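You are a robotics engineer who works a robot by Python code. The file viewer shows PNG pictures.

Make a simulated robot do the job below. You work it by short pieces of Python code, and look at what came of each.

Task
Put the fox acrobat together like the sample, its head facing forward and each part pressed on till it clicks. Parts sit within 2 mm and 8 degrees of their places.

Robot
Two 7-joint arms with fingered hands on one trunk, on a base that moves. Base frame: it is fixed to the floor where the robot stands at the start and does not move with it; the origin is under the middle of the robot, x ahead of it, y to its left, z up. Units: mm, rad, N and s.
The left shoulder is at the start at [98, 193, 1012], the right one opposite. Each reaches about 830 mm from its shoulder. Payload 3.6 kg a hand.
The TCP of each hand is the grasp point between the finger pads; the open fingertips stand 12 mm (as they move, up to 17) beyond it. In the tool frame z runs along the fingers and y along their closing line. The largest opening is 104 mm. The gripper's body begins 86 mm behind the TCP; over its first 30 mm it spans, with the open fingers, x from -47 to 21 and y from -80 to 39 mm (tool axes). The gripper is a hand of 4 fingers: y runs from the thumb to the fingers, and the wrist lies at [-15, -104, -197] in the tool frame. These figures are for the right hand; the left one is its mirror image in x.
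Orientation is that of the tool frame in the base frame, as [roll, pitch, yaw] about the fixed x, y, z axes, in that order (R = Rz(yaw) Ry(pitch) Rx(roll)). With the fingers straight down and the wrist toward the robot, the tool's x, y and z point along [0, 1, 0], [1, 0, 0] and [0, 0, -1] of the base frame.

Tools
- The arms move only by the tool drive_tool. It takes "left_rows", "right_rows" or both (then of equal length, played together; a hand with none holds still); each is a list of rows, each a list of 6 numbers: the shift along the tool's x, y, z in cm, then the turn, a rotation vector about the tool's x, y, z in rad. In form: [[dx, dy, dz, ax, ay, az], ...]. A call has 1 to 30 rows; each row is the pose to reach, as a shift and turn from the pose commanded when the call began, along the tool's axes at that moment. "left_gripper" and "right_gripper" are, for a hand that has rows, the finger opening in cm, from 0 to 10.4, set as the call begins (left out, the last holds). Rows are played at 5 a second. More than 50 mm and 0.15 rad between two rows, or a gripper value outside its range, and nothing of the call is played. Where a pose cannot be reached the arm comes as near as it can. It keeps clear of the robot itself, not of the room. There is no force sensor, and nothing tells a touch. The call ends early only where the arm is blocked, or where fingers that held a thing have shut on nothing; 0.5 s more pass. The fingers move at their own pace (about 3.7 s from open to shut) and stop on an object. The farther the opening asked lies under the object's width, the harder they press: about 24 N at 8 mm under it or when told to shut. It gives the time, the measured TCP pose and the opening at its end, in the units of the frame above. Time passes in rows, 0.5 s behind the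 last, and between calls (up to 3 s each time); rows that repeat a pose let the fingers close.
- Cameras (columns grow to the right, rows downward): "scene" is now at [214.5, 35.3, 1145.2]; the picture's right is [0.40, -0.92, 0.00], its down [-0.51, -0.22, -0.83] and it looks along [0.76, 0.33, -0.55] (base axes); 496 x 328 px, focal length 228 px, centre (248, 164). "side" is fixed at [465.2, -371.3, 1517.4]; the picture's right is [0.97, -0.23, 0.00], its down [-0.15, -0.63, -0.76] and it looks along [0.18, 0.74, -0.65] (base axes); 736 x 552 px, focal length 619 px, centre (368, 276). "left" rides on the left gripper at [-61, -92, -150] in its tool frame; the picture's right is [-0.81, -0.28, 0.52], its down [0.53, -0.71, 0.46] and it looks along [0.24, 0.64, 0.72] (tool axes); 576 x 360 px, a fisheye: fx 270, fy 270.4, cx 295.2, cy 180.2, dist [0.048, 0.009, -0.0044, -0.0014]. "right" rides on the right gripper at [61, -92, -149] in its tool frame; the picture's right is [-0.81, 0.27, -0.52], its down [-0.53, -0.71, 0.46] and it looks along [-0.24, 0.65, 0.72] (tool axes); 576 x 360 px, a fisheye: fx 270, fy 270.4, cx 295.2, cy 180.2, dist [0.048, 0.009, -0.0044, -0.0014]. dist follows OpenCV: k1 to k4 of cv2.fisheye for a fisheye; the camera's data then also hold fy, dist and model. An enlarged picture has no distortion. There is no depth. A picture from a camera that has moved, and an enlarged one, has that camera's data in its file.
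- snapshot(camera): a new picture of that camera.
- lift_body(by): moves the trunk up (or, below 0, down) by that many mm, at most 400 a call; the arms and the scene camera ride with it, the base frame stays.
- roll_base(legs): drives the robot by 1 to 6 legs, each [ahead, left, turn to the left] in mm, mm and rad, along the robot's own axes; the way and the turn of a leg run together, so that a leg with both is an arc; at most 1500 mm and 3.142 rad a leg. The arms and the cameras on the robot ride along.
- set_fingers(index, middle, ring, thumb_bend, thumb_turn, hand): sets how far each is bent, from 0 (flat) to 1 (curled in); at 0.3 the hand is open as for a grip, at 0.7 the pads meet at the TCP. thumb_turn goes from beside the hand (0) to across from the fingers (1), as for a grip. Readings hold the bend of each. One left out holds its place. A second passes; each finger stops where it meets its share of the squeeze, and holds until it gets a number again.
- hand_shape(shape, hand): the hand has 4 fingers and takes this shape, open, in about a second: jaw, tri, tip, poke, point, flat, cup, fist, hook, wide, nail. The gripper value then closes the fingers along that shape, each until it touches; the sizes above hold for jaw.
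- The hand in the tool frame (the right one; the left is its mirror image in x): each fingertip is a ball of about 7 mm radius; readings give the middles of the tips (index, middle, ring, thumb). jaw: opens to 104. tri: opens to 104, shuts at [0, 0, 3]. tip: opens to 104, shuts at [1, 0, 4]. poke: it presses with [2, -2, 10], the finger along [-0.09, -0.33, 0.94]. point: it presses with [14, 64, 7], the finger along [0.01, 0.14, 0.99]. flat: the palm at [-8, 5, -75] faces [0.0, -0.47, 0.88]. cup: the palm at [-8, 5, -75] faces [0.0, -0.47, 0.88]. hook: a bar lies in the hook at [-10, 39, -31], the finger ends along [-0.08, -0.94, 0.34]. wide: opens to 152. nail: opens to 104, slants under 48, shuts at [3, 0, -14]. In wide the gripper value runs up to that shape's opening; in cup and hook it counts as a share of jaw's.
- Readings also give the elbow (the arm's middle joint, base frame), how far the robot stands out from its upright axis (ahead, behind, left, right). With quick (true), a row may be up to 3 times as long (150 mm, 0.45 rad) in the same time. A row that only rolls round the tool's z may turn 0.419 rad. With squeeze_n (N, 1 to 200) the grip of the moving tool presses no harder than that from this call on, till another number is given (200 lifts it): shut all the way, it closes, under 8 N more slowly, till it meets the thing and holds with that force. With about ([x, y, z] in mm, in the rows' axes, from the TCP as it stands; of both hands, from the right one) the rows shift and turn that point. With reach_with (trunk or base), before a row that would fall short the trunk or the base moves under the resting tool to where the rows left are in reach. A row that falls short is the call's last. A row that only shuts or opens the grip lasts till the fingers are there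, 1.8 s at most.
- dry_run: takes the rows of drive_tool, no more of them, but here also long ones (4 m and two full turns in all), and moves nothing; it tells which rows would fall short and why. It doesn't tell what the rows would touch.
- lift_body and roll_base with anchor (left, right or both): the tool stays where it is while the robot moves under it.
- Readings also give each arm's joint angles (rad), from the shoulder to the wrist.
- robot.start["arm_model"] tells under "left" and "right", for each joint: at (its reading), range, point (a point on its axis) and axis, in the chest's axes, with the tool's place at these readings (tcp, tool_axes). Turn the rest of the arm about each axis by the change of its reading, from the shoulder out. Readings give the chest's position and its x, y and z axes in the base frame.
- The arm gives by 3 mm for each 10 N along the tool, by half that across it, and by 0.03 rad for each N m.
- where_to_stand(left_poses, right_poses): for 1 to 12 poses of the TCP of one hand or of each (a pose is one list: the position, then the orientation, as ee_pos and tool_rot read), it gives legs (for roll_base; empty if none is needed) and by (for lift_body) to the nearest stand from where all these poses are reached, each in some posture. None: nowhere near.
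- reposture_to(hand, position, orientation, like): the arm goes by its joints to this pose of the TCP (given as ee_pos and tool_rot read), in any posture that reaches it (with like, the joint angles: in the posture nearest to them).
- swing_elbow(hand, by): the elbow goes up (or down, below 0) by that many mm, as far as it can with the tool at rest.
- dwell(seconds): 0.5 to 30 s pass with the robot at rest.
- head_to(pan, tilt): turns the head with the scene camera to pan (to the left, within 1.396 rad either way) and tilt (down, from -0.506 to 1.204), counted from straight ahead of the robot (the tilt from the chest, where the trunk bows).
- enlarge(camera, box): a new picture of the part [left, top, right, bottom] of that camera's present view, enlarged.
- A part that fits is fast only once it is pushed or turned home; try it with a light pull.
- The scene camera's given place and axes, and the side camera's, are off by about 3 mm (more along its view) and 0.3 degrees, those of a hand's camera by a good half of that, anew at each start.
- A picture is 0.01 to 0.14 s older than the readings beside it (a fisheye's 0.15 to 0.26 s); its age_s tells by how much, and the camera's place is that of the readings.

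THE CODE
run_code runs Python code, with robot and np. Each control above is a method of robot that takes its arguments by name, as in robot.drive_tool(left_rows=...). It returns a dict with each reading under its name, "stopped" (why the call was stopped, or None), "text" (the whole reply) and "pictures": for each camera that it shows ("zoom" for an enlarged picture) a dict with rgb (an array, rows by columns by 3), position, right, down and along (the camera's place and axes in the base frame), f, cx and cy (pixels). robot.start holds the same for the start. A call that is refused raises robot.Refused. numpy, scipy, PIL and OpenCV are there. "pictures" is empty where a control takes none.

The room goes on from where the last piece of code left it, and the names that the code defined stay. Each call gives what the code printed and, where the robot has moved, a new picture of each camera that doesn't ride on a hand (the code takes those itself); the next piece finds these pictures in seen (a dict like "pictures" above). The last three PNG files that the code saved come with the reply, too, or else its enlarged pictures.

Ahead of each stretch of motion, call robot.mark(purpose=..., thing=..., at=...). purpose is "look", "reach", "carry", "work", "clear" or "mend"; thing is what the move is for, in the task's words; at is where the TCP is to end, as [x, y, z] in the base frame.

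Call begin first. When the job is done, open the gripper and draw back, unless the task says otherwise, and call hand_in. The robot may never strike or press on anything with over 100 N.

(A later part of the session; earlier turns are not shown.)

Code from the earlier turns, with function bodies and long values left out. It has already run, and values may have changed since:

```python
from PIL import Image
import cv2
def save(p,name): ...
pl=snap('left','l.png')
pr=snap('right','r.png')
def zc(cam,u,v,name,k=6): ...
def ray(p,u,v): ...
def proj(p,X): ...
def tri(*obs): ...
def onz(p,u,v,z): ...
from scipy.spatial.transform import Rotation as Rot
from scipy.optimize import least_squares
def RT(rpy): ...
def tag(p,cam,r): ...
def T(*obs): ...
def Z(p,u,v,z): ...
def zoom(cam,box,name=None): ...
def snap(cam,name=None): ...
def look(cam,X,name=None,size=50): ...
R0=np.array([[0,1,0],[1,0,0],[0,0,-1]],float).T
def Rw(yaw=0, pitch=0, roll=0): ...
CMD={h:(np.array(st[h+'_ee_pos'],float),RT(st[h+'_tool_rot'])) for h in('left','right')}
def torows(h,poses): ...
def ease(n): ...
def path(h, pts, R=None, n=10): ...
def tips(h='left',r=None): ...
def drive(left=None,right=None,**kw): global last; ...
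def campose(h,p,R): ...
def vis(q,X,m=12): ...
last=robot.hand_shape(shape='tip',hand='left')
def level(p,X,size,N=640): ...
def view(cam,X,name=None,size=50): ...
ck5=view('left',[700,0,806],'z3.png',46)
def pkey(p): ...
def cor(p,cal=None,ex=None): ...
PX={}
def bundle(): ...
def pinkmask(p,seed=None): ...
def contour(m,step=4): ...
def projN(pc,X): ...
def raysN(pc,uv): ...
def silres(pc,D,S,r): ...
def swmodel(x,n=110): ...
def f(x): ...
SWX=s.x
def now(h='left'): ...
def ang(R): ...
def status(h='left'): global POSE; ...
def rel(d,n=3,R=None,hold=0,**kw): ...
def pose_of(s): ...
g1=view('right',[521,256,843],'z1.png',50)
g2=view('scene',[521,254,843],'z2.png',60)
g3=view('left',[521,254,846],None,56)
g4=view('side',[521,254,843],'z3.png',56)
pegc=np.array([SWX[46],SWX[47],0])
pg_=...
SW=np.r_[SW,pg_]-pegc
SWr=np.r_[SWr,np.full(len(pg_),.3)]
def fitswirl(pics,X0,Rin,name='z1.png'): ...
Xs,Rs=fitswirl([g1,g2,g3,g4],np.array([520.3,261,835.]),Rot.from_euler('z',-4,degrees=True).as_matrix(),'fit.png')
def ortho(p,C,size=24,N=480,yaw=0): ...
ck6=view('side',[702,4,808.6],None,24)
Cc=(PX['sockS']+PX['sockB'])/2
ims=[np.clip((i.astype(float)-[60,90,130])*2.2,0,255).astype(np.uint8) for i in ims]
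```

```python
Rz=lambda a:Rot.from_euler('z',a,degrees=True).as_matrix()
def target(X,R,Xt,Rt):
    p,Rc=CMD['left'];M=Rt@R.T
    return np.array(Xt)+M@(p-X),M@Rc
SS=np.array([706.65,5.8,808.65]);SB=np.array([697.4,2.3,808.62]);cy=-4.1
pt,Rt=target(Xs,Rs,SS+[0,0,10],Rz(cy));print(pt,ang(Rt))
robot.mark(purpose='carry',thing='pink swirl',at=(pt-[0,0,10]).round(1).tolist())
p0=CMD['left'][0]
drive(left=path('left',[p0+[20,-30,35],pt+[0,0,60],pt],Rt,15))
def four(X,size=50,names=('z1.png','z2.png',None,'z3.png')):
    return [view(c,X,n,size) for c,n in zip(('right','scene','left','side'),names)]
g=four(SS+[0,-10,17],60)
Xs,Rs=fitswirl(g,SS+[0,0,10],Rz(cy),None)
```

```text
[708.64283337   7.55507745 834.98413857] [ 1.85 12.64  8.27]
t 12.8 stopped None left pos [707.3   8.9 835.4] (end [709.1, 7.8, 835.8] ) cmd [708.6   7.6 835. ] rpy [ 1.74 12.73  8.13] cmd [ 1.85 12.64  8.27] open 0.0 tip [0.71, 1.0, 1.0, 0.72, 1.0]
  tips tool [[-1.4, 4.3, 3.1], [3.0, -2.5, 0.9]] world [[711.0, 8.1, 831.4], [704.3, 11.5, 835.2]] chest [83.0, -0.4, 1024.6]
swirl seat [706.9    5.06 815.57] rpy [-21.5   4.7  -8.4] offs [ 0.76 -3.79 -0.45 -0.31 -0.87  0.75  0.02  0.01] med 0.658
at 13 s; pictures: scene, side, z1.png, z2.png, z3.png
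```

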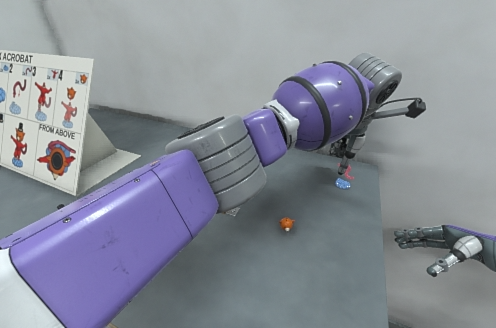

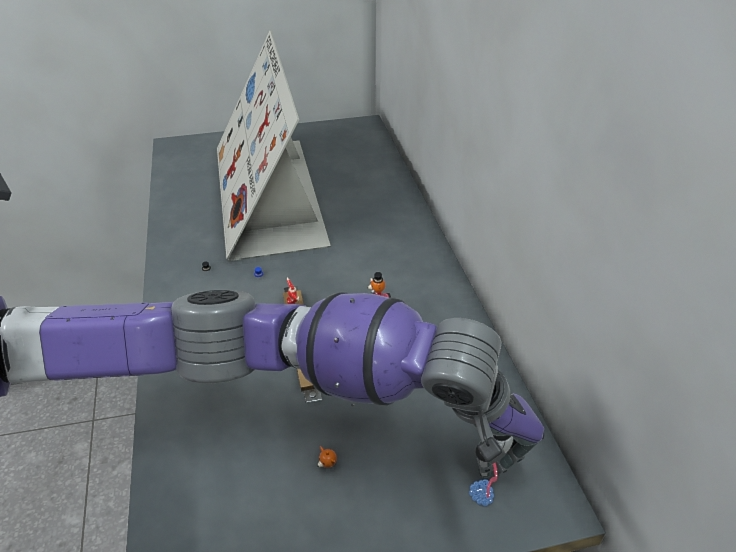

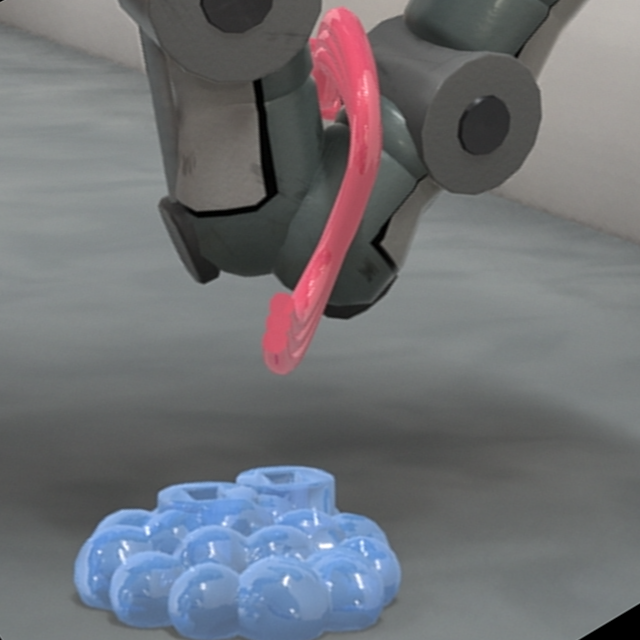

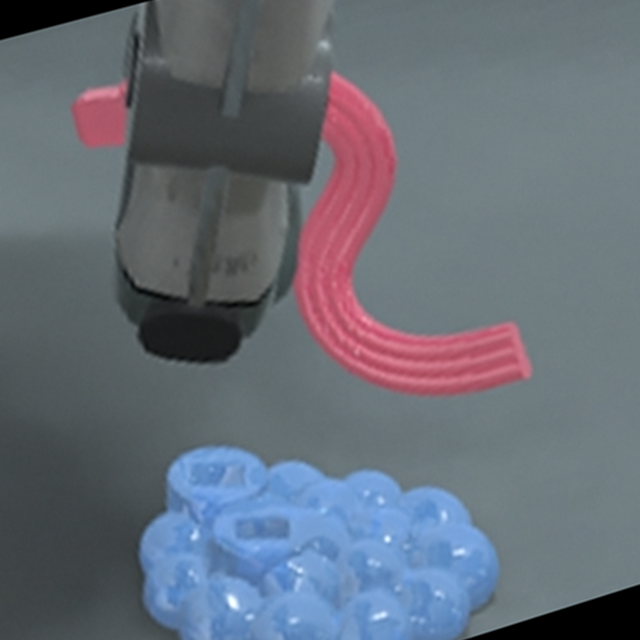

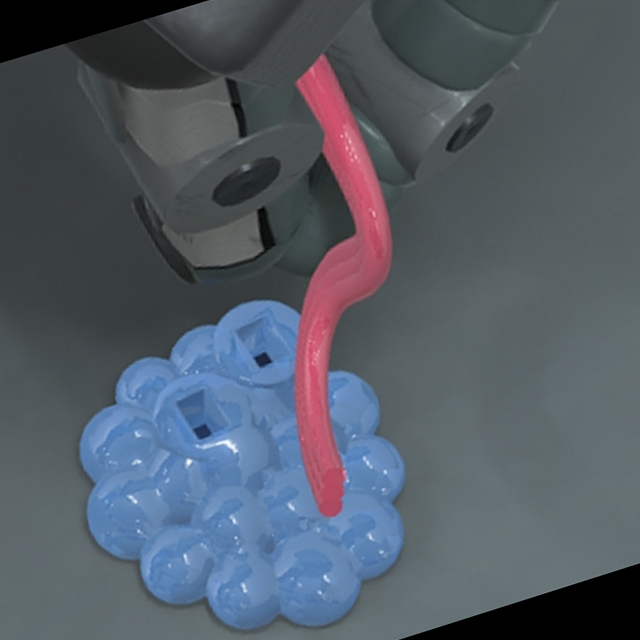

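```python
g=four([709,2,840],64,('z1.png',None,'z2.png',None))
print('tip',T((g[1],*proj(cor(g[1]),[709,2,840])),(g[0],320,320)))
Rin=Rot.from_euler('xyz',[85,5,0],degrees=True).as_matrix()
Xs,Rs=fitswirl(g,np.array([709,16,848.]),Rin,None)
Xs,Rs=fitswirl(g,Xs,Rs,None)
Xs,Rs=fitswirl(g,Xs,Rs,'fit.png')
print(last['text'])
```

```text
tip (array([709.,   2., 840.]), [0.0, 0.0])
swirl seat [714.53  13.92 843.14] rpy [ 70.5   9.2 -26.7] offs [-0.58 -2.91  1.51 -1.12 -0.87  0.49  0.03 -0.01] med 0.066
swirl seat [714.02  13.2  844.39] rpy [ 70.3   9.2 -26.8] offs [-0.36 -1.72  0.73 -0.26 -0.87  0.27  0.06 -0.03] med 0.059
swirl seat [714.04  13.21 844.38] rpy [ 70.3   9.2 -26.8] offs [-0.38 -1.73  0.73 -0.26 -0.88  0.27  0.04 -0.02] med 0.059
clock: 12.8
left_ee_pos: [709.1, 7.8, 835.8]
left_tool_rot: [-2.918, -0.029, 1.704]
left_opening: 0.0
left_shape: tip
left_bend: [0.71, 1.0, 1.0, 0.72, 1.0]
left_fingertips: [[-1.4, 4.3, 3.1], [9.7, -1.5, -57.1], [25.5, -4.3, -66.5], [3.0, -2.5, 0.9]]
left_joint angles: [2.128, -0.019, -1.093, 0.714, 0.822, -1.518, 0.756]
left_elbow: [412.1, 157.4, 997.1]
right_ee_pos: [617.9, -159.3, 736.6]
right_tool_rot: [-2.431, -1.021, 1.201]
right_opening: 103.2
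right_shape: jaw
right_bend: [0.3, 0.3, 0.3, 0.3, 0.97]
right_fingertips: [[6.4, 58.2, 3.0], [-11.7, 59.1, 3.9], [-29.4, 58.7, 0.6], [0.0, -59.0, 1.5]]
right_joint angles: [1.473, 0.639, -0.635, 1.031, -1.295, 1.244, -2.871]
right_elbow: [305.7, -363.9, 851.9]
left joints allow a turn about the tool's z of: [0.873, -0.349]
trunk travel left (down, up): [-240.0, 297.0]
robot x, y, heading: [2.1, 0.1, -0.0]
stands out: [769.0, 293.0, 260.0, 457.0]
chest position: [83.0, -0.4, 1024.6]
chest axes: [[0.7955, 0.0001, -0.6059], [0.0, 1.0, 0.0001], [0.6059, 0.0, 0.7955]]
head pan, tilt: [0.408, 0.588]
at 13 s; pictures: z1.png, z2.png, fit.png
```

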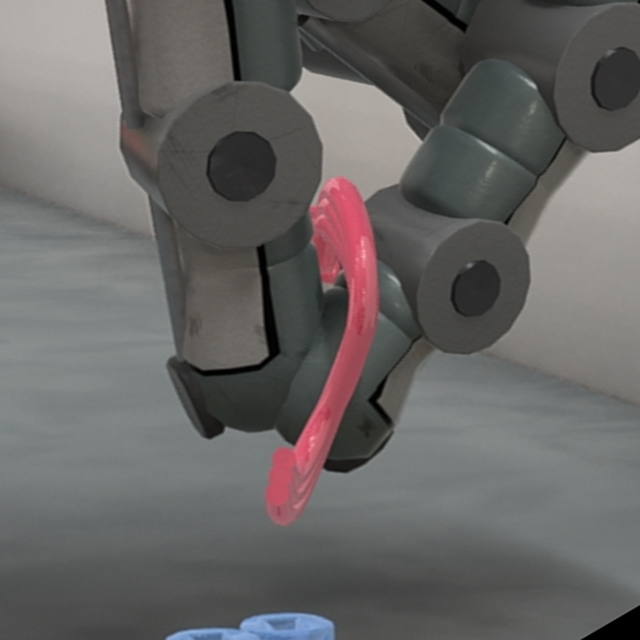

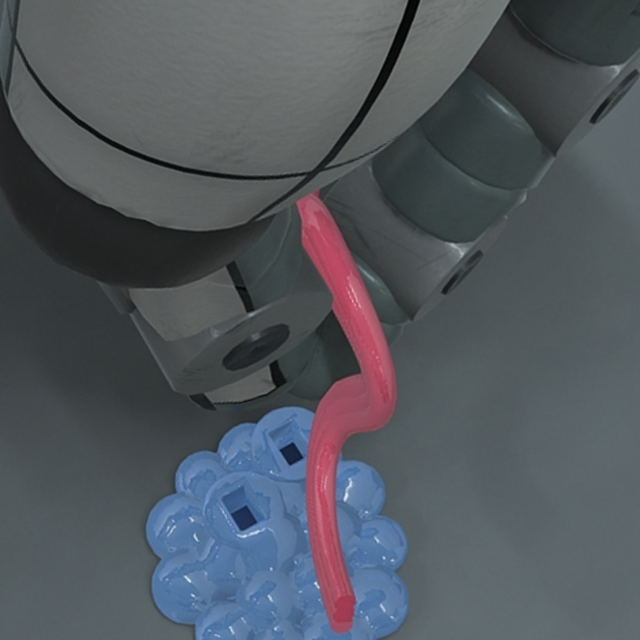

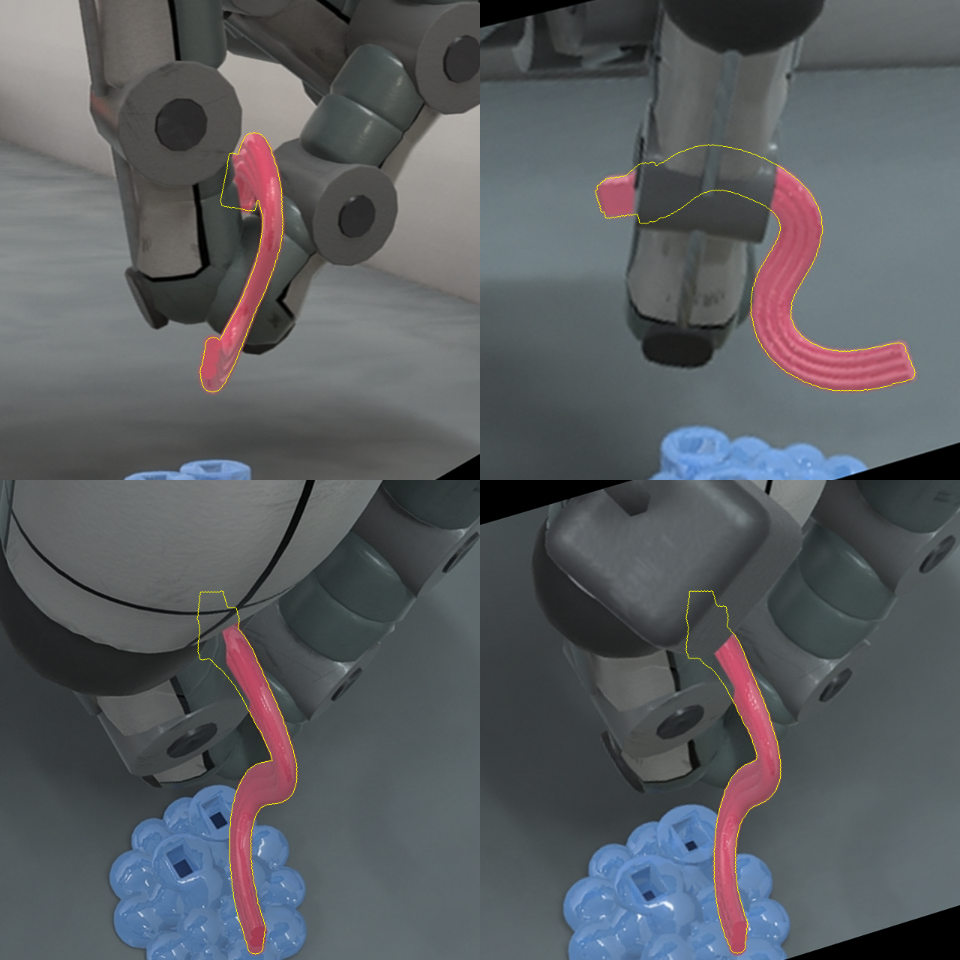

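```python
tailp=np.array([2.7,-29.0,22.5])-pegc
Tl=Xs+Rs@tailp;print('tail',Tl.round(1),'normal',Rs[:,0].round(2))
for dr in(-25,-15,-5):
    Rh=Rs@Rot.from_euler('xy',[dr,-2],degrees=True).as_matrix()@R0
    ph=Tl-Rh@np.array([0.4,0,3.8]);pre=ph-Rh[:,2]*28
    ps=path('right',[[625,-175,850],pre-Rh[:,2]*70,pre],Rh,14)
    M=Rz(cy)@Rs.T;pi_=SS+[0,0,10]+M@(ph-Xs);Ri=M@Rh
    print(dr,ang(Rh),ph.round(1),'cam',(ph+Rh@[61,-92,-149]).round(),'left cam',g[2]['position'],'ins',pi_.round(1),ang(Ri))
    print(robot.dry_run(right_rows=torows('right',ps+[(ph,Rh)]))['text'])
    print(robot.dry_run(right_rows=torows('right',ps+[(ph,Rh),(ph,Rh),(pi_,Ri)]),left_rows=torows('left',[CMD['left']]*15+[([600,200,880],Rw(0,0))]*2))['text'])
print([p.round().tolist() for p,_ in ps])
```

```text
tail [699.5 -14.2 824.3] normal [ 0.88 -0.45 -0.16]
-25 [ 45.02   8.49 -28.72] [698.4 -17.  826.7] cam [608. -38. 987.] left cam [660.2 -64.3 999.6] ins [707.1 -22.3 844.8] [-25.   -2.   -4.1]
every row is in reach
right fingertips at the last pose, as now bent (base frame): [[753.0, -39.0, 820.0], [747.0, -49.0, 808.0], [739.0, -61.0, 799.0], [649.0, 12.0, 834.0]]
every row is in reach
left fingertips at the last pose, as now bent (base frame): [[605.0, 198.0, 877.0], [599.0, 209.0, 938.0], [597.0, 225.0, 946.0], [598.0, 203.0, 879.0]]
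right fingertips at the last pose, as now bent (base frame): [[767.0, -22.0, 842.0], [766.0, -38.0, 848.0], [765.0, -52.0, 859.0], [650.0, -19.0, 841.0]]
-15 [ 55.02   8.49 -28.72] [698.2 -17.3 826.1] cam [594. -60. 974.] left cam [660.2 -64.3 999.6] ins [707.1 -22.9 844.9] [-15.   -2.   -4.1]
every row is in reach
right fingertips at the last pose, as now bent (base frame): [[753.0, -40.0, 821.0], [748.0, -47.0, 807.0], [740.0, -58.0, 795.0], [649.0, 12.0, 834.0]]
every row is in reach
left fingertips at the last pose, as now bent (base frame): [[605.0, 198.0, 877.0], [599.0, 209.0, 938.0], [597.0, 225.0, 946.0], [598.0, 203.0, 879.0]]
right fingertips at the last pose, as now bent (base frame): [[767.0, -22.0, 843.0], [766.0, -39.0, 846.0], [765.0, -54.0, 855.0], [650.0, -19.0, 841.0]]
-5 [ 65.02   8.49 -28.72] [698.  -17.5 825.5] cam [581. -78. 956.] left cam [660.2 -64.3 999.6] ins [707.  -23.6 845. ] [-5.  -2.  -4.1]
every row is in reach
right fingertips at the last pose, as now bent (base frame): [[753.0, -41.0, 821.0], [749.0, -46.0, 806.0], [742.0, -54.0, 792.0], [649.0, 12.0, 833.0]]
every row is in reach
left fingertips at the last pose, as now bent (base frame): [[605.0, 198.0, 877.0], [599.0, 209.0, 938.0], [597.0, 225.0, 946.0], [598.0, 203.0, 879.0]]
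right fingertips at the last pose, as now bent (base frame): [[767.0, -22.0, 844.0], [766.0, -39.0, 844.0], [765.0, -56.0, 850.0], [650.0, -20.0, 841.0]]
[[617.0, -158.0, 742.0], [618.0, -159.0, 752.0], [619.0, -160.0, 766.0], [622.0, -159.0, 783.0], [626.0, -156.0, 802.0], [633.0, -148.0, 820.0], [641.0, -134.0, 836.0], [651.0, -117.0, 845.0], [660.0, -98.0, 850.0], [669.0, -81.0, 849.0], [676.0, -65.0, 847.0], [681.0, -53.0, 843.0], [685.0, -45.0, 839.0], [687.0, -41.0, 837.0]]
at 13 s; pictures: scene, side
```

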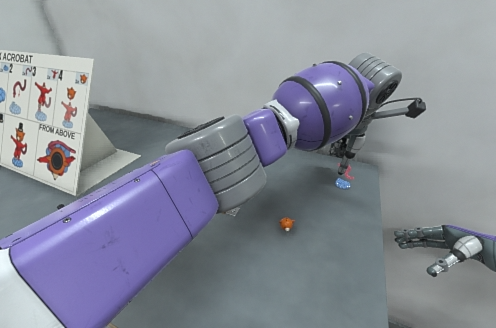

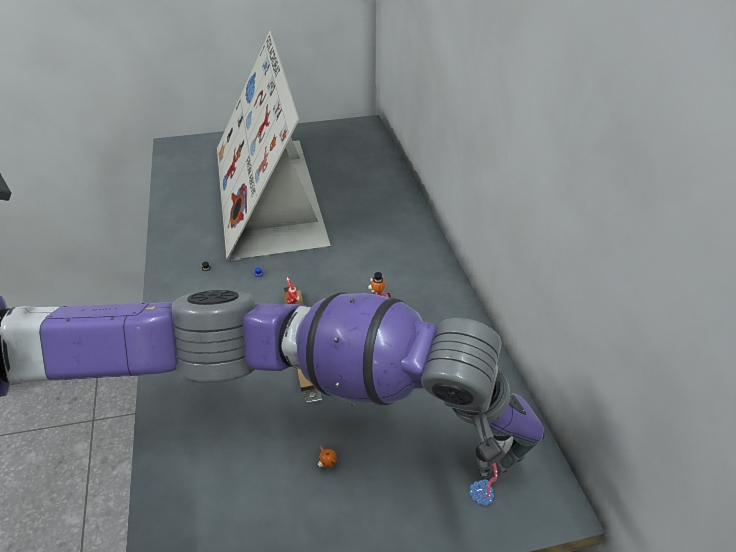

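```python
Rh=Rs@Rot.from_euler('xy',[-3,-2],degrees=True).as_matrix()@R0
ph=Tl-Rh@np.array([0.4,0,3.8]);pre=ph-Rh[:,2]*24
robot.mark(purpose='mend',thing='pink swirl',at=ph.round(1).tolist())
last=robot.hand_shape(shape='tip',hand='right')
drive(right=path('right',[[620,-185,855],pre-Rh[:,2]*75,pre],Rh,16),right_gripper=1.6)
g=four(Tl+[0,0,8],80,('z1.png','z2.png','z3.png',None))
Xs,Rs=fitswirl(g[:3],Xs,Rs,None)
```

```text
t 17.3 stopped None right pos [689.1 -37.3 834.9] (end [688.1, -36.2, 835.9] ) cmd [688.5 -37.5 834.7] rpy [ 67.07   8.69 -28.5 ] cmd [ 67.02   8.49 -28.72] open 14.3 tip [0.63, 0.93, 0.95, 0.65, 1.0]
  tips tool [[-0.1, 14.9, 4.4], [-0.1, -16.1, 2.5]] world [[703.7, -40.7, 830.9], [676.1, -27.7, 836.3]] chest [83.0, -0.3, 1024.6]
swirl seat [644.15  11.29 884.01] rpy [ 26.2  34.6 -89.1] offs [ 42.44   3.2   -0.86   0.1   56.94 -16.2 ] med 0.622
at 17 s; pictures: scene, side, z1.png, z2.png, z3.png
```

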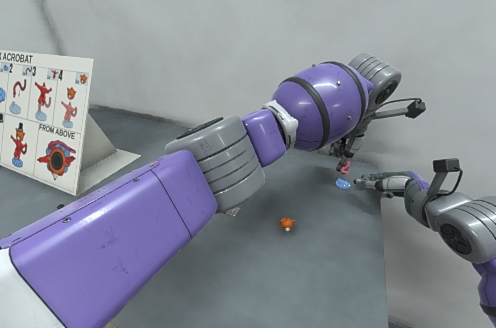

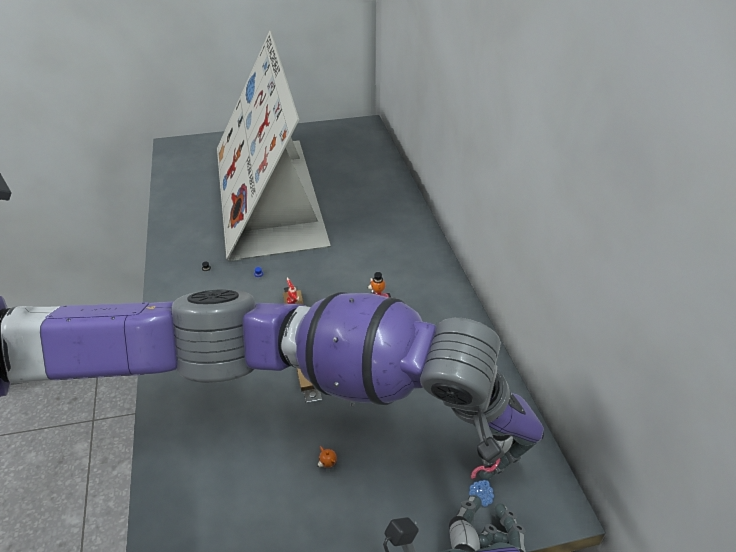

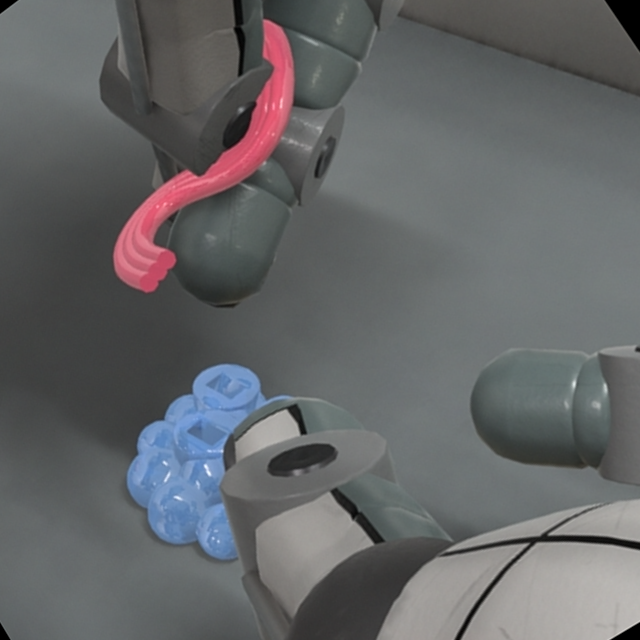

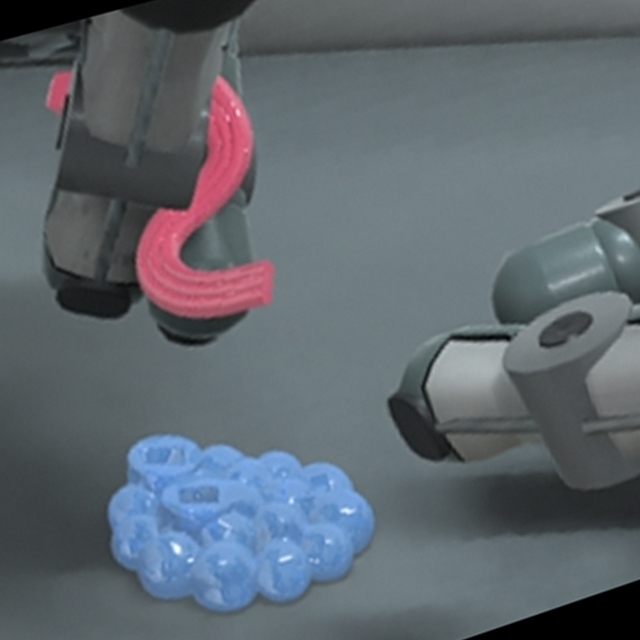

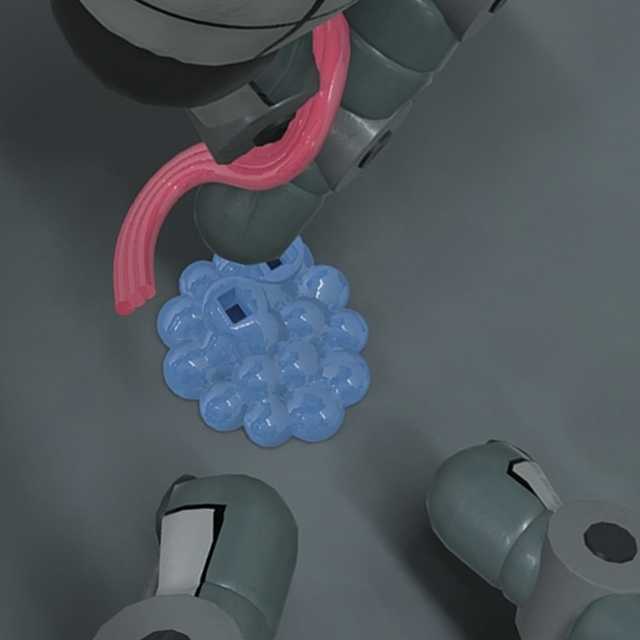

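```python
status('left')
print('tip',T((g[0],160,270),(g[1],268,283),(g[2],136,299)))
tipw=T((g[0],160,270),(g[1],268,283),(g[2],136,299))[0]
g=four([700,5,843],64,('z1.png',None,None,'z2.png'))
tipl=SWX[33:36]-pegc
best=None
for e in([70,35,-45],[60,30,-60],[70,40,-35]):
    Rin=Rot.from_euler('xyz',e,degrees=True).as_matrix()
    X,R=fitswirl(g,tipw-Rin@tipl,Rin,None);X,R=fitswirl(g,X,R,None)
Xs,Rs=fitswirl(g,X,R,'fit.png')
```

```text
t 17.3 stopped None left pos [707.3   9.1 835.6] (end [709.1, 8.0, 836.1] ) cmd [708.6   7.6 835. ] rpy [ 1.7  12.68  8.15] cmd [ 1.85 12.64  8.27] open 0.1 tip [0.75, 1.0, 1.0, 0.75, 1.0]
  tips tool [[-4.1, -7.5, -0.6], [5.0, 6.7, -3.2]] world [[700.7, 4.1, 837.7], [713.8, 15.0, 837.4]] chest [83.0, -0.3, 1024.6]
tip (array([680.1,  -5.7, 850. ]), [0.8, 0.5, 0.5])
swirl seat [713.45  14.47 861.02] rpy [ 67.   44.9 -44. ] offs [-2.38 -1.03 -0.08  0.23 -0.81  0.38  0.   -0.  ] med 0.281
swirl seat [718.32  13.81 855.48] rpy [ 55.4  46.7 -59.3] offs [-0.62  1.23  0.92 -0.65 -0.66  0.22  0.04 -0.  ] med 0.073
swirl seat [718.3   13.79 855.55] rpy [ 55.4  46.6 -59.3] offs [-0.63  1.27  0.89 -0.6  -0.66  0.22  0.04  0.  ] med 0.072
swirl seat [718.33  13.77 855.54] rpy [ 55.4  46.7 -59.3] offs [-0.67  1.28  0.87 -0.59 -0.7   0.22  0.    0.  ] med 0.073
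swirl seat [718.12  13.44 856.13] rpy [ 55.5  46.6 -59.3] offs [-0.71  1.44  0.57 -0.26 -0.61  0.15  0.03  0.  ] med 0.078
swirl seat [718.38  13.88 855.32] rpy [ 55.4  46.7 -59.3] offs [-0.59  1.15  1.   -0.76 -0.67  0.24  0.04 -0.01] med 0.073
swirl seat [718.35  13.81 855.48] rpy [ 55.4  46.7 -59.3] offs [-0.64  1.24  0.91 -0.64 -0.69  0.23  0.01  0.  ] med 0.073
at 17 s; pictures: z1.png, z2.png, fit.png
```

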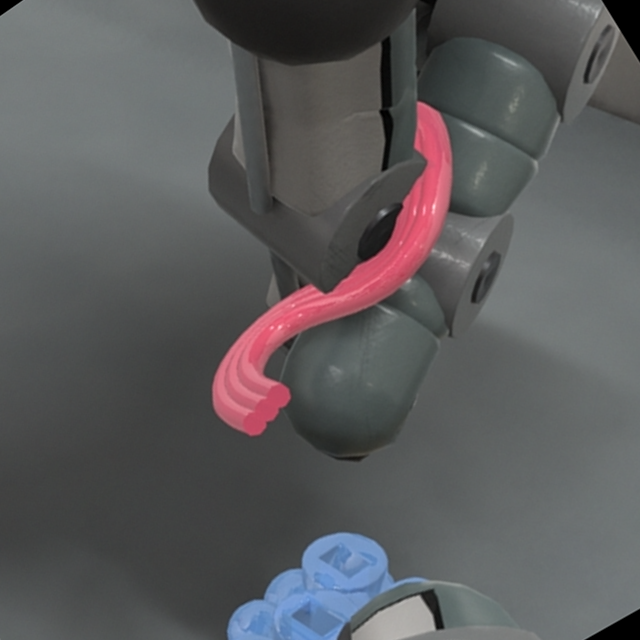

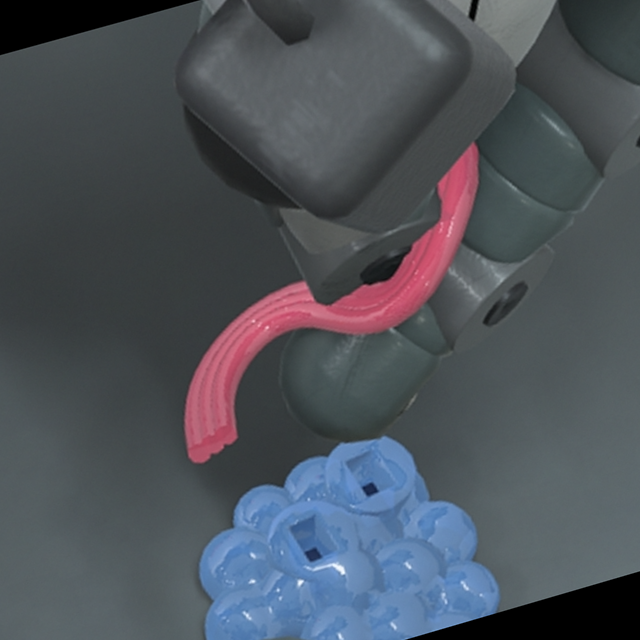

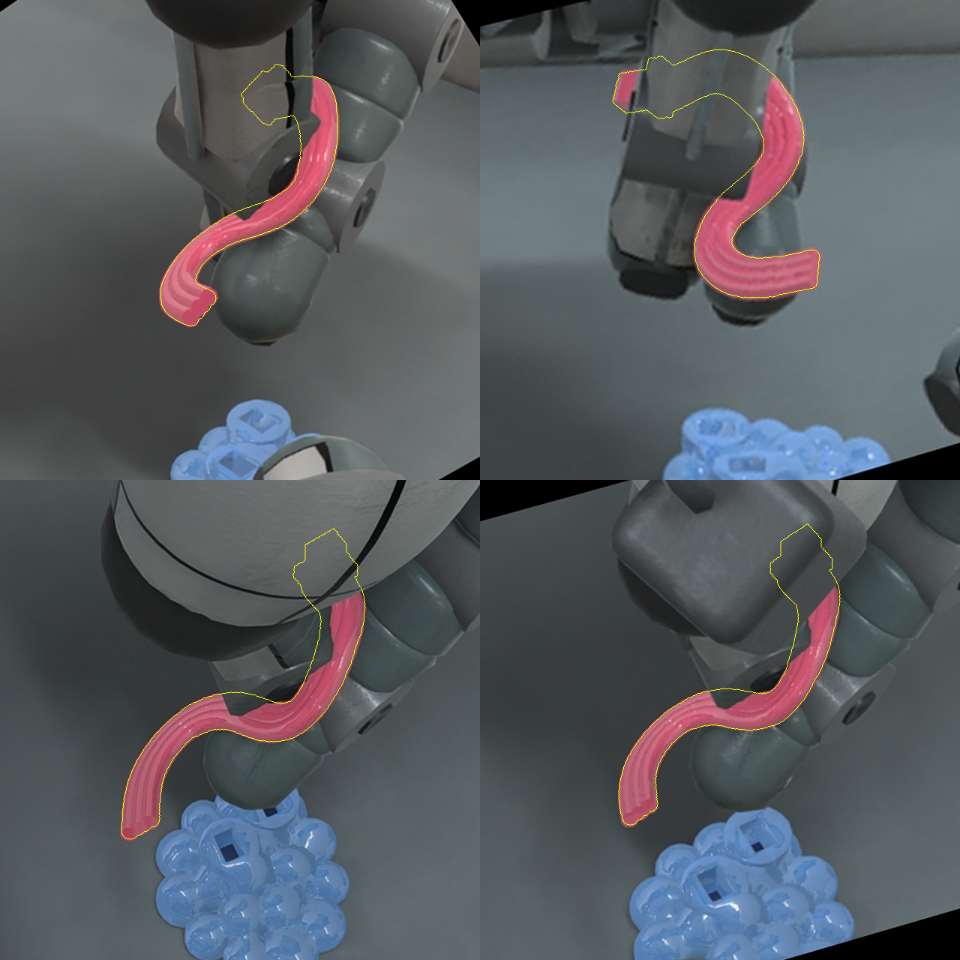

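```python
tailp=np.array([2.7,-29.0,24.8])-pegc
Tl=Xs+Rs@tailp;print('tail',Tl.round(1),'normal',Rs[:,0].round(2))
SWw=SW@Rs.T+Xs
Lp,LR=now('left');Lt=Lp+np.array(last['left_fingertips'])[[0,3]]@LR.T
sph=np.array([[0,15,4.4],[0,18,9],[0,-16,3.5],[0,-19,9],[0,24,-9],[0,-27,-16]]);sr=np.array([7,4,8,4,9,11])
for dr in(15,25,35):
    Rh=Rs@Rot.from_euler('xy',[dr,-2],degrees=True).as_matrix()@R0
    ph=Tl-Rh@np.array([0.2,0,3.8]);pre=ph-Rh[:,2]*20
    ps=path('right',[pre-Rh[:,2]*22+[5,-8,-3],pre],Rh,9)+[(pre+(ph-pre)*k,Rh) for k in(.33,.66,1)]
    cl=[(round(float((np.linalg.norm((p+sph@R.T)[:,None]-SWw[None],axis=2)-sr[:,None]-SWr[None]).min()),1),round(float((np.linalg.norm((p+sph@R.T)[:,None]-Lt[None],axis=2)-sr[:,None]-7.5).min()),1)) for p,R in ps]
    M=Rz(cy)@Rs.T;pi_=SS+[0,0,10]+M@(ph-Xs);Ri=M@Rh
    print(dr,ang(Rh),ph.round(1),'cam',(ph+Rh@[61,-92,-149]).round(),'wrist',(ph+Rh@[-15,-104,-197]).round(),'ins',pi_.round(1),ang(Ri),'\n',cl)
    print(robot.dry_run(right_rows=torows('right',ps))['text'].split('\n')[0])
    print(robot.dry_run(right_rows=torows('right',ps+[(ph,Rh),(pi_,Ri)]),left_rows=torows('left',[CMD['left']]*12+[([640,200,880],Rw(0,0))]*2))['text'].split('\n')[0])
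```

```text
tail [683.8  -0.4 846.7] normal [ 0.35 -0.59 -0.73]
15 [ 68.69  45.52 -61.65] [681.   -2.9 847.6] cam [585. -71. 991.] wrist [500. -65. 962.] ins [707.  -24.7 847.1] [15.  -2.  -4.1] 
 [(16.2, 24.8), (14.8, 26.4), (14.2, 29.0), (15.3, 32.4), (17.5, 33.7), (17.8, 31.1), (15.7, 26.9), (13.7, 23.4), (12.1, 21.7), (8.3, 15.5), (6.7, 9.4), (6.8, 3.3)]
every row is in reach
every row is in reach
25 [ 78.69  45.52 -61.65] [680.6  -2.5 847.1] cam [562. -65. 975.] wrist [482. -47. 938.] ins [706.9 -25.3 846.8] [25.  -2.  -4.1] 
 [(16.2, 24.8), (14.8, 26.2), (14.2, 28.7), (15.2, 32.0), (17.3, 33.2), (17.8, 31.2), (15.9, 27.1), (13.9, 23.6), (12.2, 21.8), (8.4, 15.5), (6.7, 9.4), (6.8, 3.2)]
every row is in reach
every row is in reach
35 [ 88.69  45.52 -61.65] [680.4  -2.1 846.7] cam [542. -56. 957.] wrist [469. -25. 913.] ins [706.9 -25.9 846.4] [35.  -2.  -4.1] 
 [(16.2, 24.7), (14.7, 25.9), (14.0, 28.1), (14.9, 31.2), (17.0, 32.3), (17.9, 30.9), (16.3, 27.1), (14.2, 23.5), (12.5, 21.7), (8.7, 15.4), (6.9, 9.3), (6.8, 3.2)]
right hand would fall short: row 4, 5, 6, 7, 8, 9, 10, 11, 12 (row 4: joint 5 at its end (1 is at the shoulder); short by 8.0 mm and 0.157 rad; another posture of the arm reaches the last pose; with reach_with the robot looks for a place from which the rows are in reach)
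right hand would fall short: row 4, 5, 6, 7, 8, 9, 10, 11, 12, 13, 14 (row 4: joint 5 at its end (1 is at the shoulder); short by 8.0 mm and 0.157 rad; another posture of the arm reaches the last pose; with reach_with the robot looks for a place from which the rows are in reach)
at 17 s; pictures: scene, side
```

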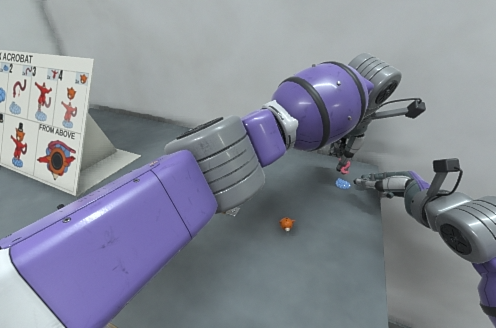

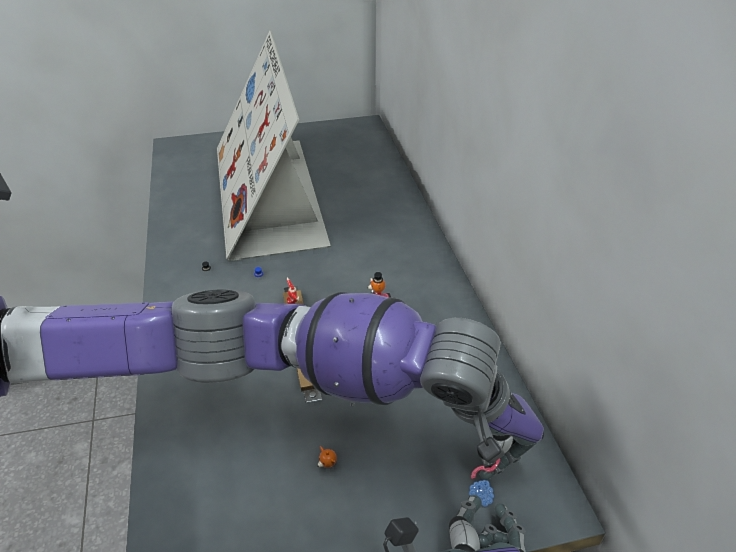

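```python
Rp_,RR_=now('right')
Xk=Rp_+RR_@[-15,15,-45]
k=four(Xk,150,(None,None,None,None))
ims=[]
for p in k[1:]:
    if p is None: continue
    im=p['rgb'].copy()
    for pt_,c in[((-38,40,-55),(255,0,0)),((-38,25,-28),(0,255,0)),((-47,20,-75),(255,255,0)),((0,15,4.4),(0,255,255)),((12,28,-62),(255,0,255))]:
        u,v=proj(cor(p),Rp_+RR_@pt_);cv2.circle(im,(int(u),int(v)),3,c,-1)
    Image.fromarray(im).save('z%d.png'%(len(ims)+1));ims.append(im)
```

```text
at 17 s; pictures: z1.png, z2.png, z3.png
```

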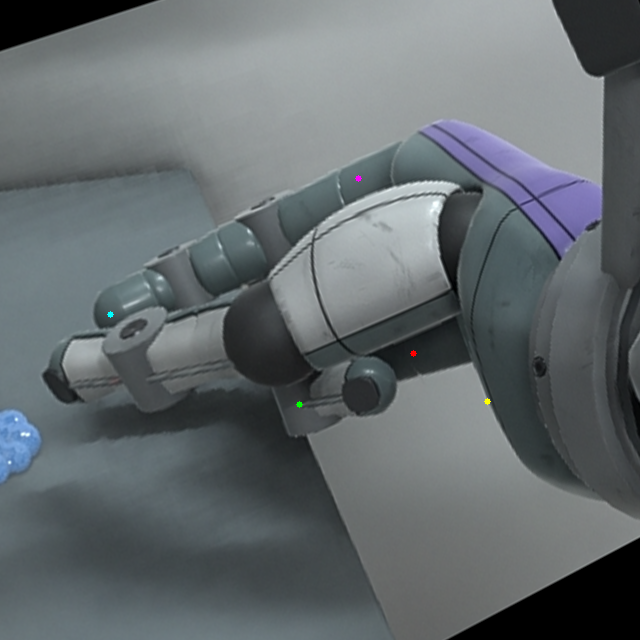

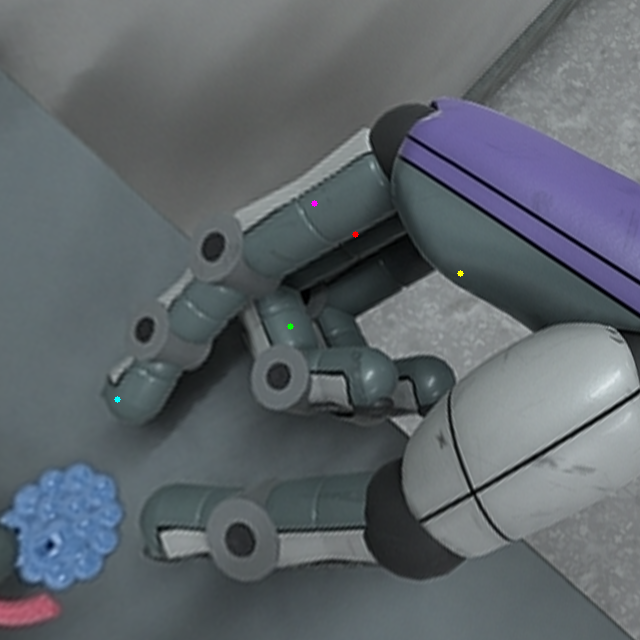

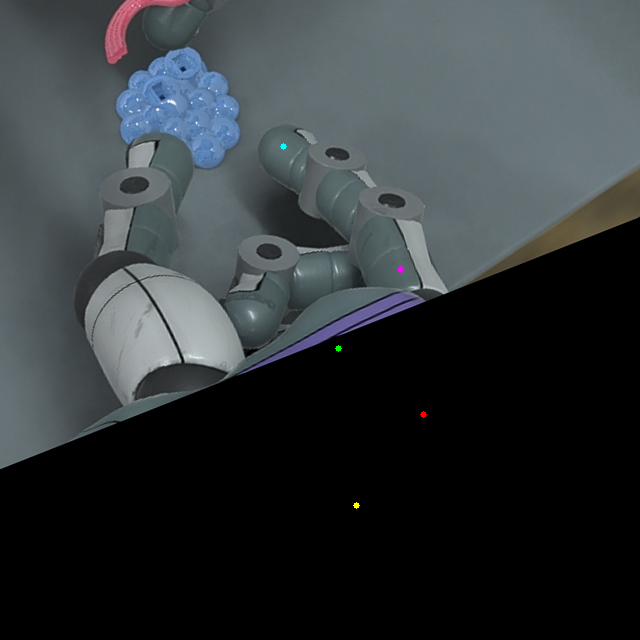

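```python
Rh=Rs@Rot.from_euler('xy',[17,-4],degrees=True).as_matrix()@R0
ph=Tl-Rh@np.array([0.2,0,3.8]);pre=ph-Rh[:,2]*14
ps=path('right',[pre-Rh[:,2]*26+[5,-8,3],pre],Rh,11)
kn=np.array([(-38,30,-38),(-45,36,-80),(-47,20,-110)])
print([round(float((p+kn@R.T)[:,2].min())) for p,R in ps+[(ph,Rh)]])
robot.mark(purpose='mend',thing='pink swirl',at=ph.round(1).tolist())
drive(right=ps,right_gripper=1.3);status('left')
g=four(Tl+[5,0,0],70,('z1.png','z2.png',None,'z3.png'))
Xs2,Rs2=fitswirl(g,Xs,Rs,None)
```

```text
[810, 811, 812, 813, 814, 816, 817, 817, 816, 815, 814, 811]
t 19.9 stopped None right pos [672.5 -11.9 851. ] (end [671.1, -11.8, 850.2] ) cmd [670.7 -11.6 851.1] rpy [ 69.65  44.45 -63.64] cmd [ 69.1   44.31 -63.91] open 12.2 tip [0.64, 0.93, 0.95, 0.65, 1.0]
  tips tool [[0.1, 13.3, 3.8], [0.0, -14.4, 2.5]] world [[679.5, -18.0, 840.8], [669.7, -1.1, 860.4]] chest [82.8, -0.1, 1023.2]
t 19.9 stopped None left pos [707.3   9.1 835.8] (end [709.0, 8.0, 836.2] ) cmd [708.6   7.6 835. ] rpy [ 1.69 12.67  8.15] cmd [ 1.85 12.64  8.27] open 0.1 tip [0.75, 1.0, 1.0, 0.76, 1.0]
  tips tool [[-3.6, -9.6, -2.2], [5.4, 8.0, -2.9]] world [[699.0, 4.2, 840.0], [714.9, 15.6, 837.1]] chest [82.8, -0.1, 1023.2]
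swirl seat [719.03  13.24 856.15] rpy [ 55.4  46.6 -60.4] offs [-1.64 -0.32  0.69 -0.33 -0.66  0.07 -0.01 -0.01] med 0.067
at 20 s; pictures: scene, side, z1.png, z2.png, z3.png
```

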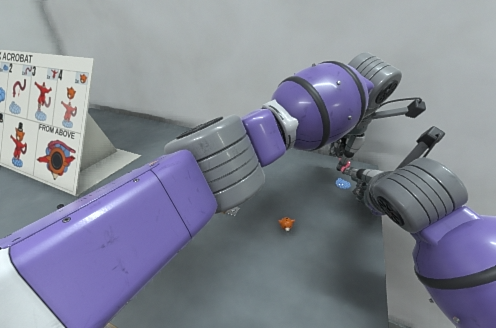

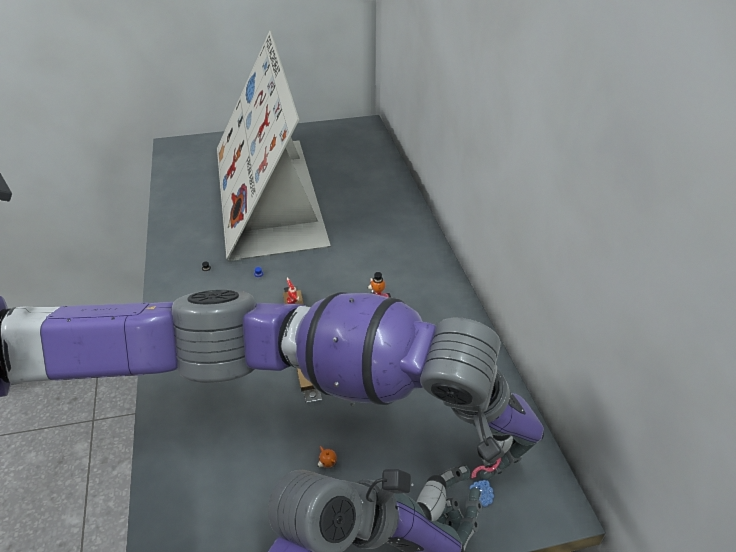

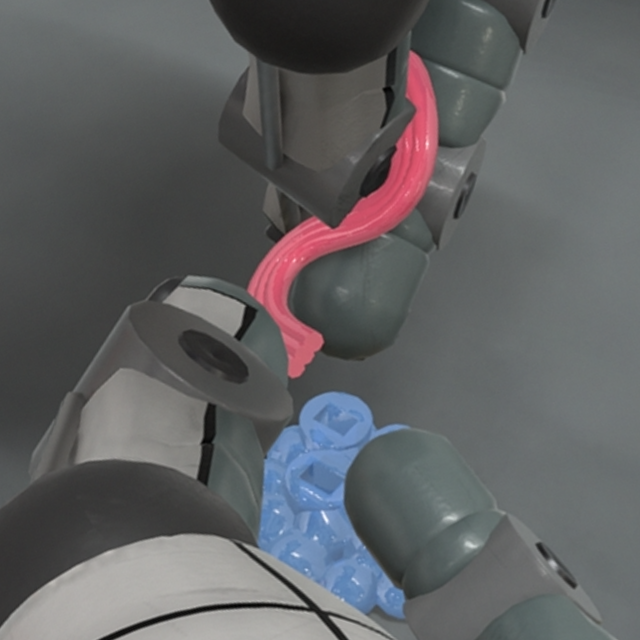

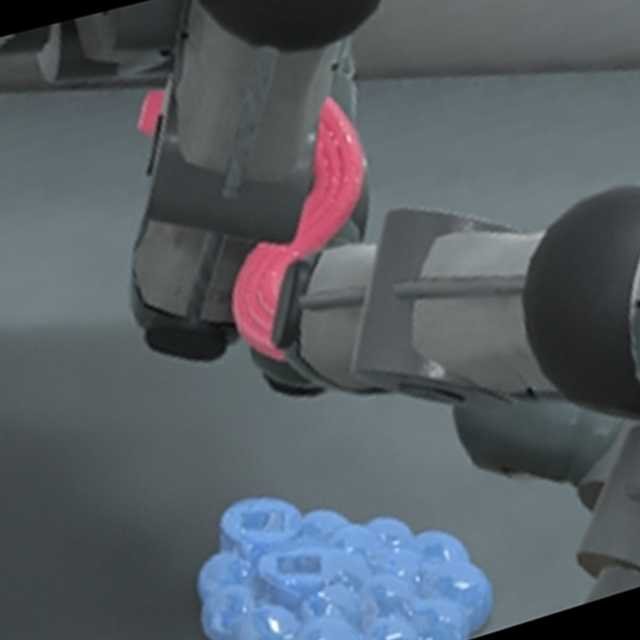

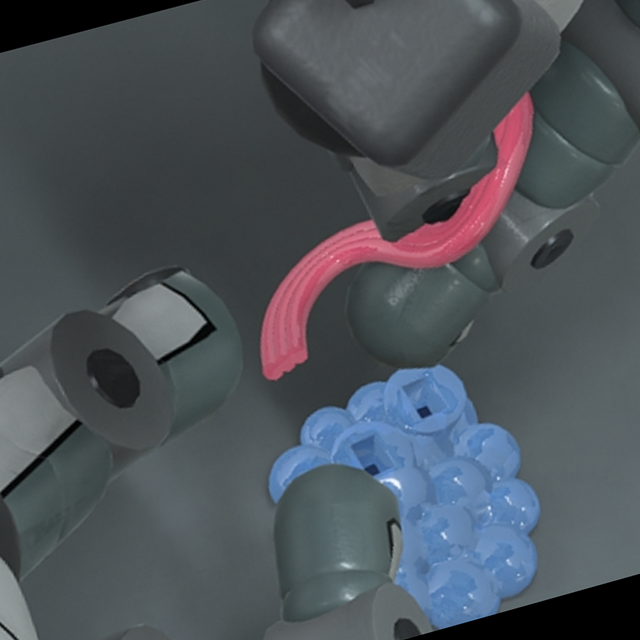

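```python
Xs,Rs=Xs2,Rs2
def best(h):
    p,R=now(h);return (p+np.array(last[h+'_ee_pos']))/2,R
def overlay(pics,balls,name='fit.png'):
    ims=[]
    for p in pics:
        pc=cor(p);im=p['rgb'].copy()
        for X,r in balls:
            u,v=proj(pc,X);cv2.circle(im,(int(round(u)),int(round(v))),max(1,int(round(r*pc['f']/np.linalg.norm(X-pc['position'])))),(255,255,0),1)
        ims.append(cv2.resize(im,(480,480),interpolation=cv2.INTER_AREA))
    while len(ims)<4: ims.append(ims[0]*0)
    Image.fromarray(np.vstack([np.hstack(ims[:2]),np.hstack(ims[2:4])])).save(name)
p,R=best('right');ft=p+np.array(last['right_fingertips'])[[0,3]]@R.T
Tl=Xs+Rs@tailp
print('tail in tool',(R.T@(Tl-p)).round(1),'normal in tool',(R.T@Rs[:,0]).round(2))
g=four(Tl+[-4,-4,2],56,(None,)*4)
overlay(g,[(ft[0],7),(ft[1],8),(Tl,.5)])
```

```text
tail in tool [ 0.4 -1.2 17.2] normal in tool [-0.02  1.    0.05]
at 20 s; pictures: fit.png
```

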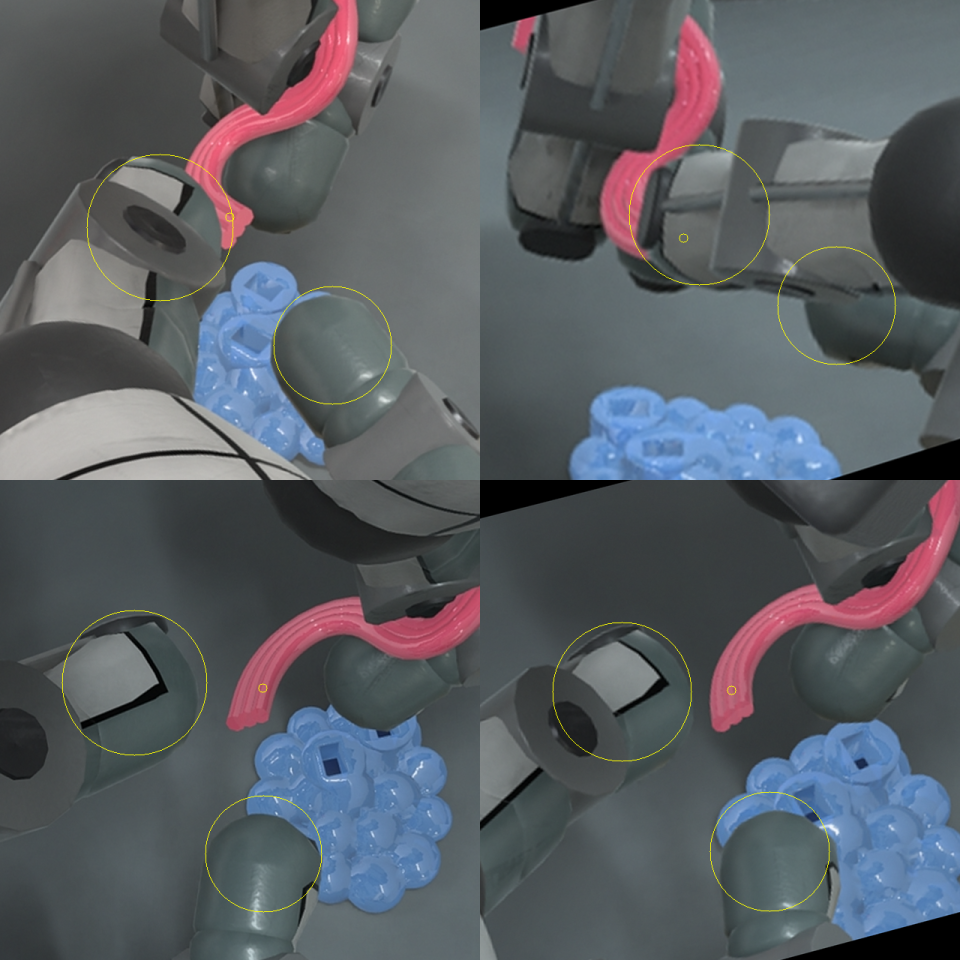

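```python
def mv(h,d,n=3,R=None,hold=0,**kw):
    ps=path(h,[CMD[h][0]+np.array(d,float)],R,n)
    return drive(**{h:ps+[ps[-1]]*hold},**kw)
mv('right',CMD['right'][1]@np.array([0.4,-2.0,14.3]),5)
g=four(Tl+[3,0,2],56,(None,)*4)
X,R=fitswirl(g,Xs,Rs,'z1.png')
if np.linalg.norm(X+R@tailp-Tl)<1.2:
    mv('right',[0,0,0],1,right_gripper=0,squeeze_n=5)
    g=four(Tl+[8,0,2],60,(None,)*4)
    Xs,Rs=fitswirl(g,X,R,'z2.png')
```

```text
t 21.3 stopped None right pos [681.6  -3.  848.7] (end [679.8, -2.5, 850.5] ) cmd [680.7  -1.4 849.2] rpy [ 69.37  44.45 -63.87] cmd [ 69.1   44.31 -63.91] open 12.2 tip [0.64, 0.93, 0.95, 0.65, 1.0]
  tips tool [[0.1, 13.3, 3.8], [0.0, -14.4, 2.5]] world [[688.6, -9.1, 838.5], [678.9, 7.9, 858.1]] chest [82.8, -0.1, 1023.2]
swirl seat [719.03  13.76 855.97] rpy [ 57.7  47.1 -57.5] offs [-2.32  1.02  0.82 -0.42 -0.78  0.09 -0.05 -0.01] med 0.075
at 21 s; pictures: scene, side, z1.png
```

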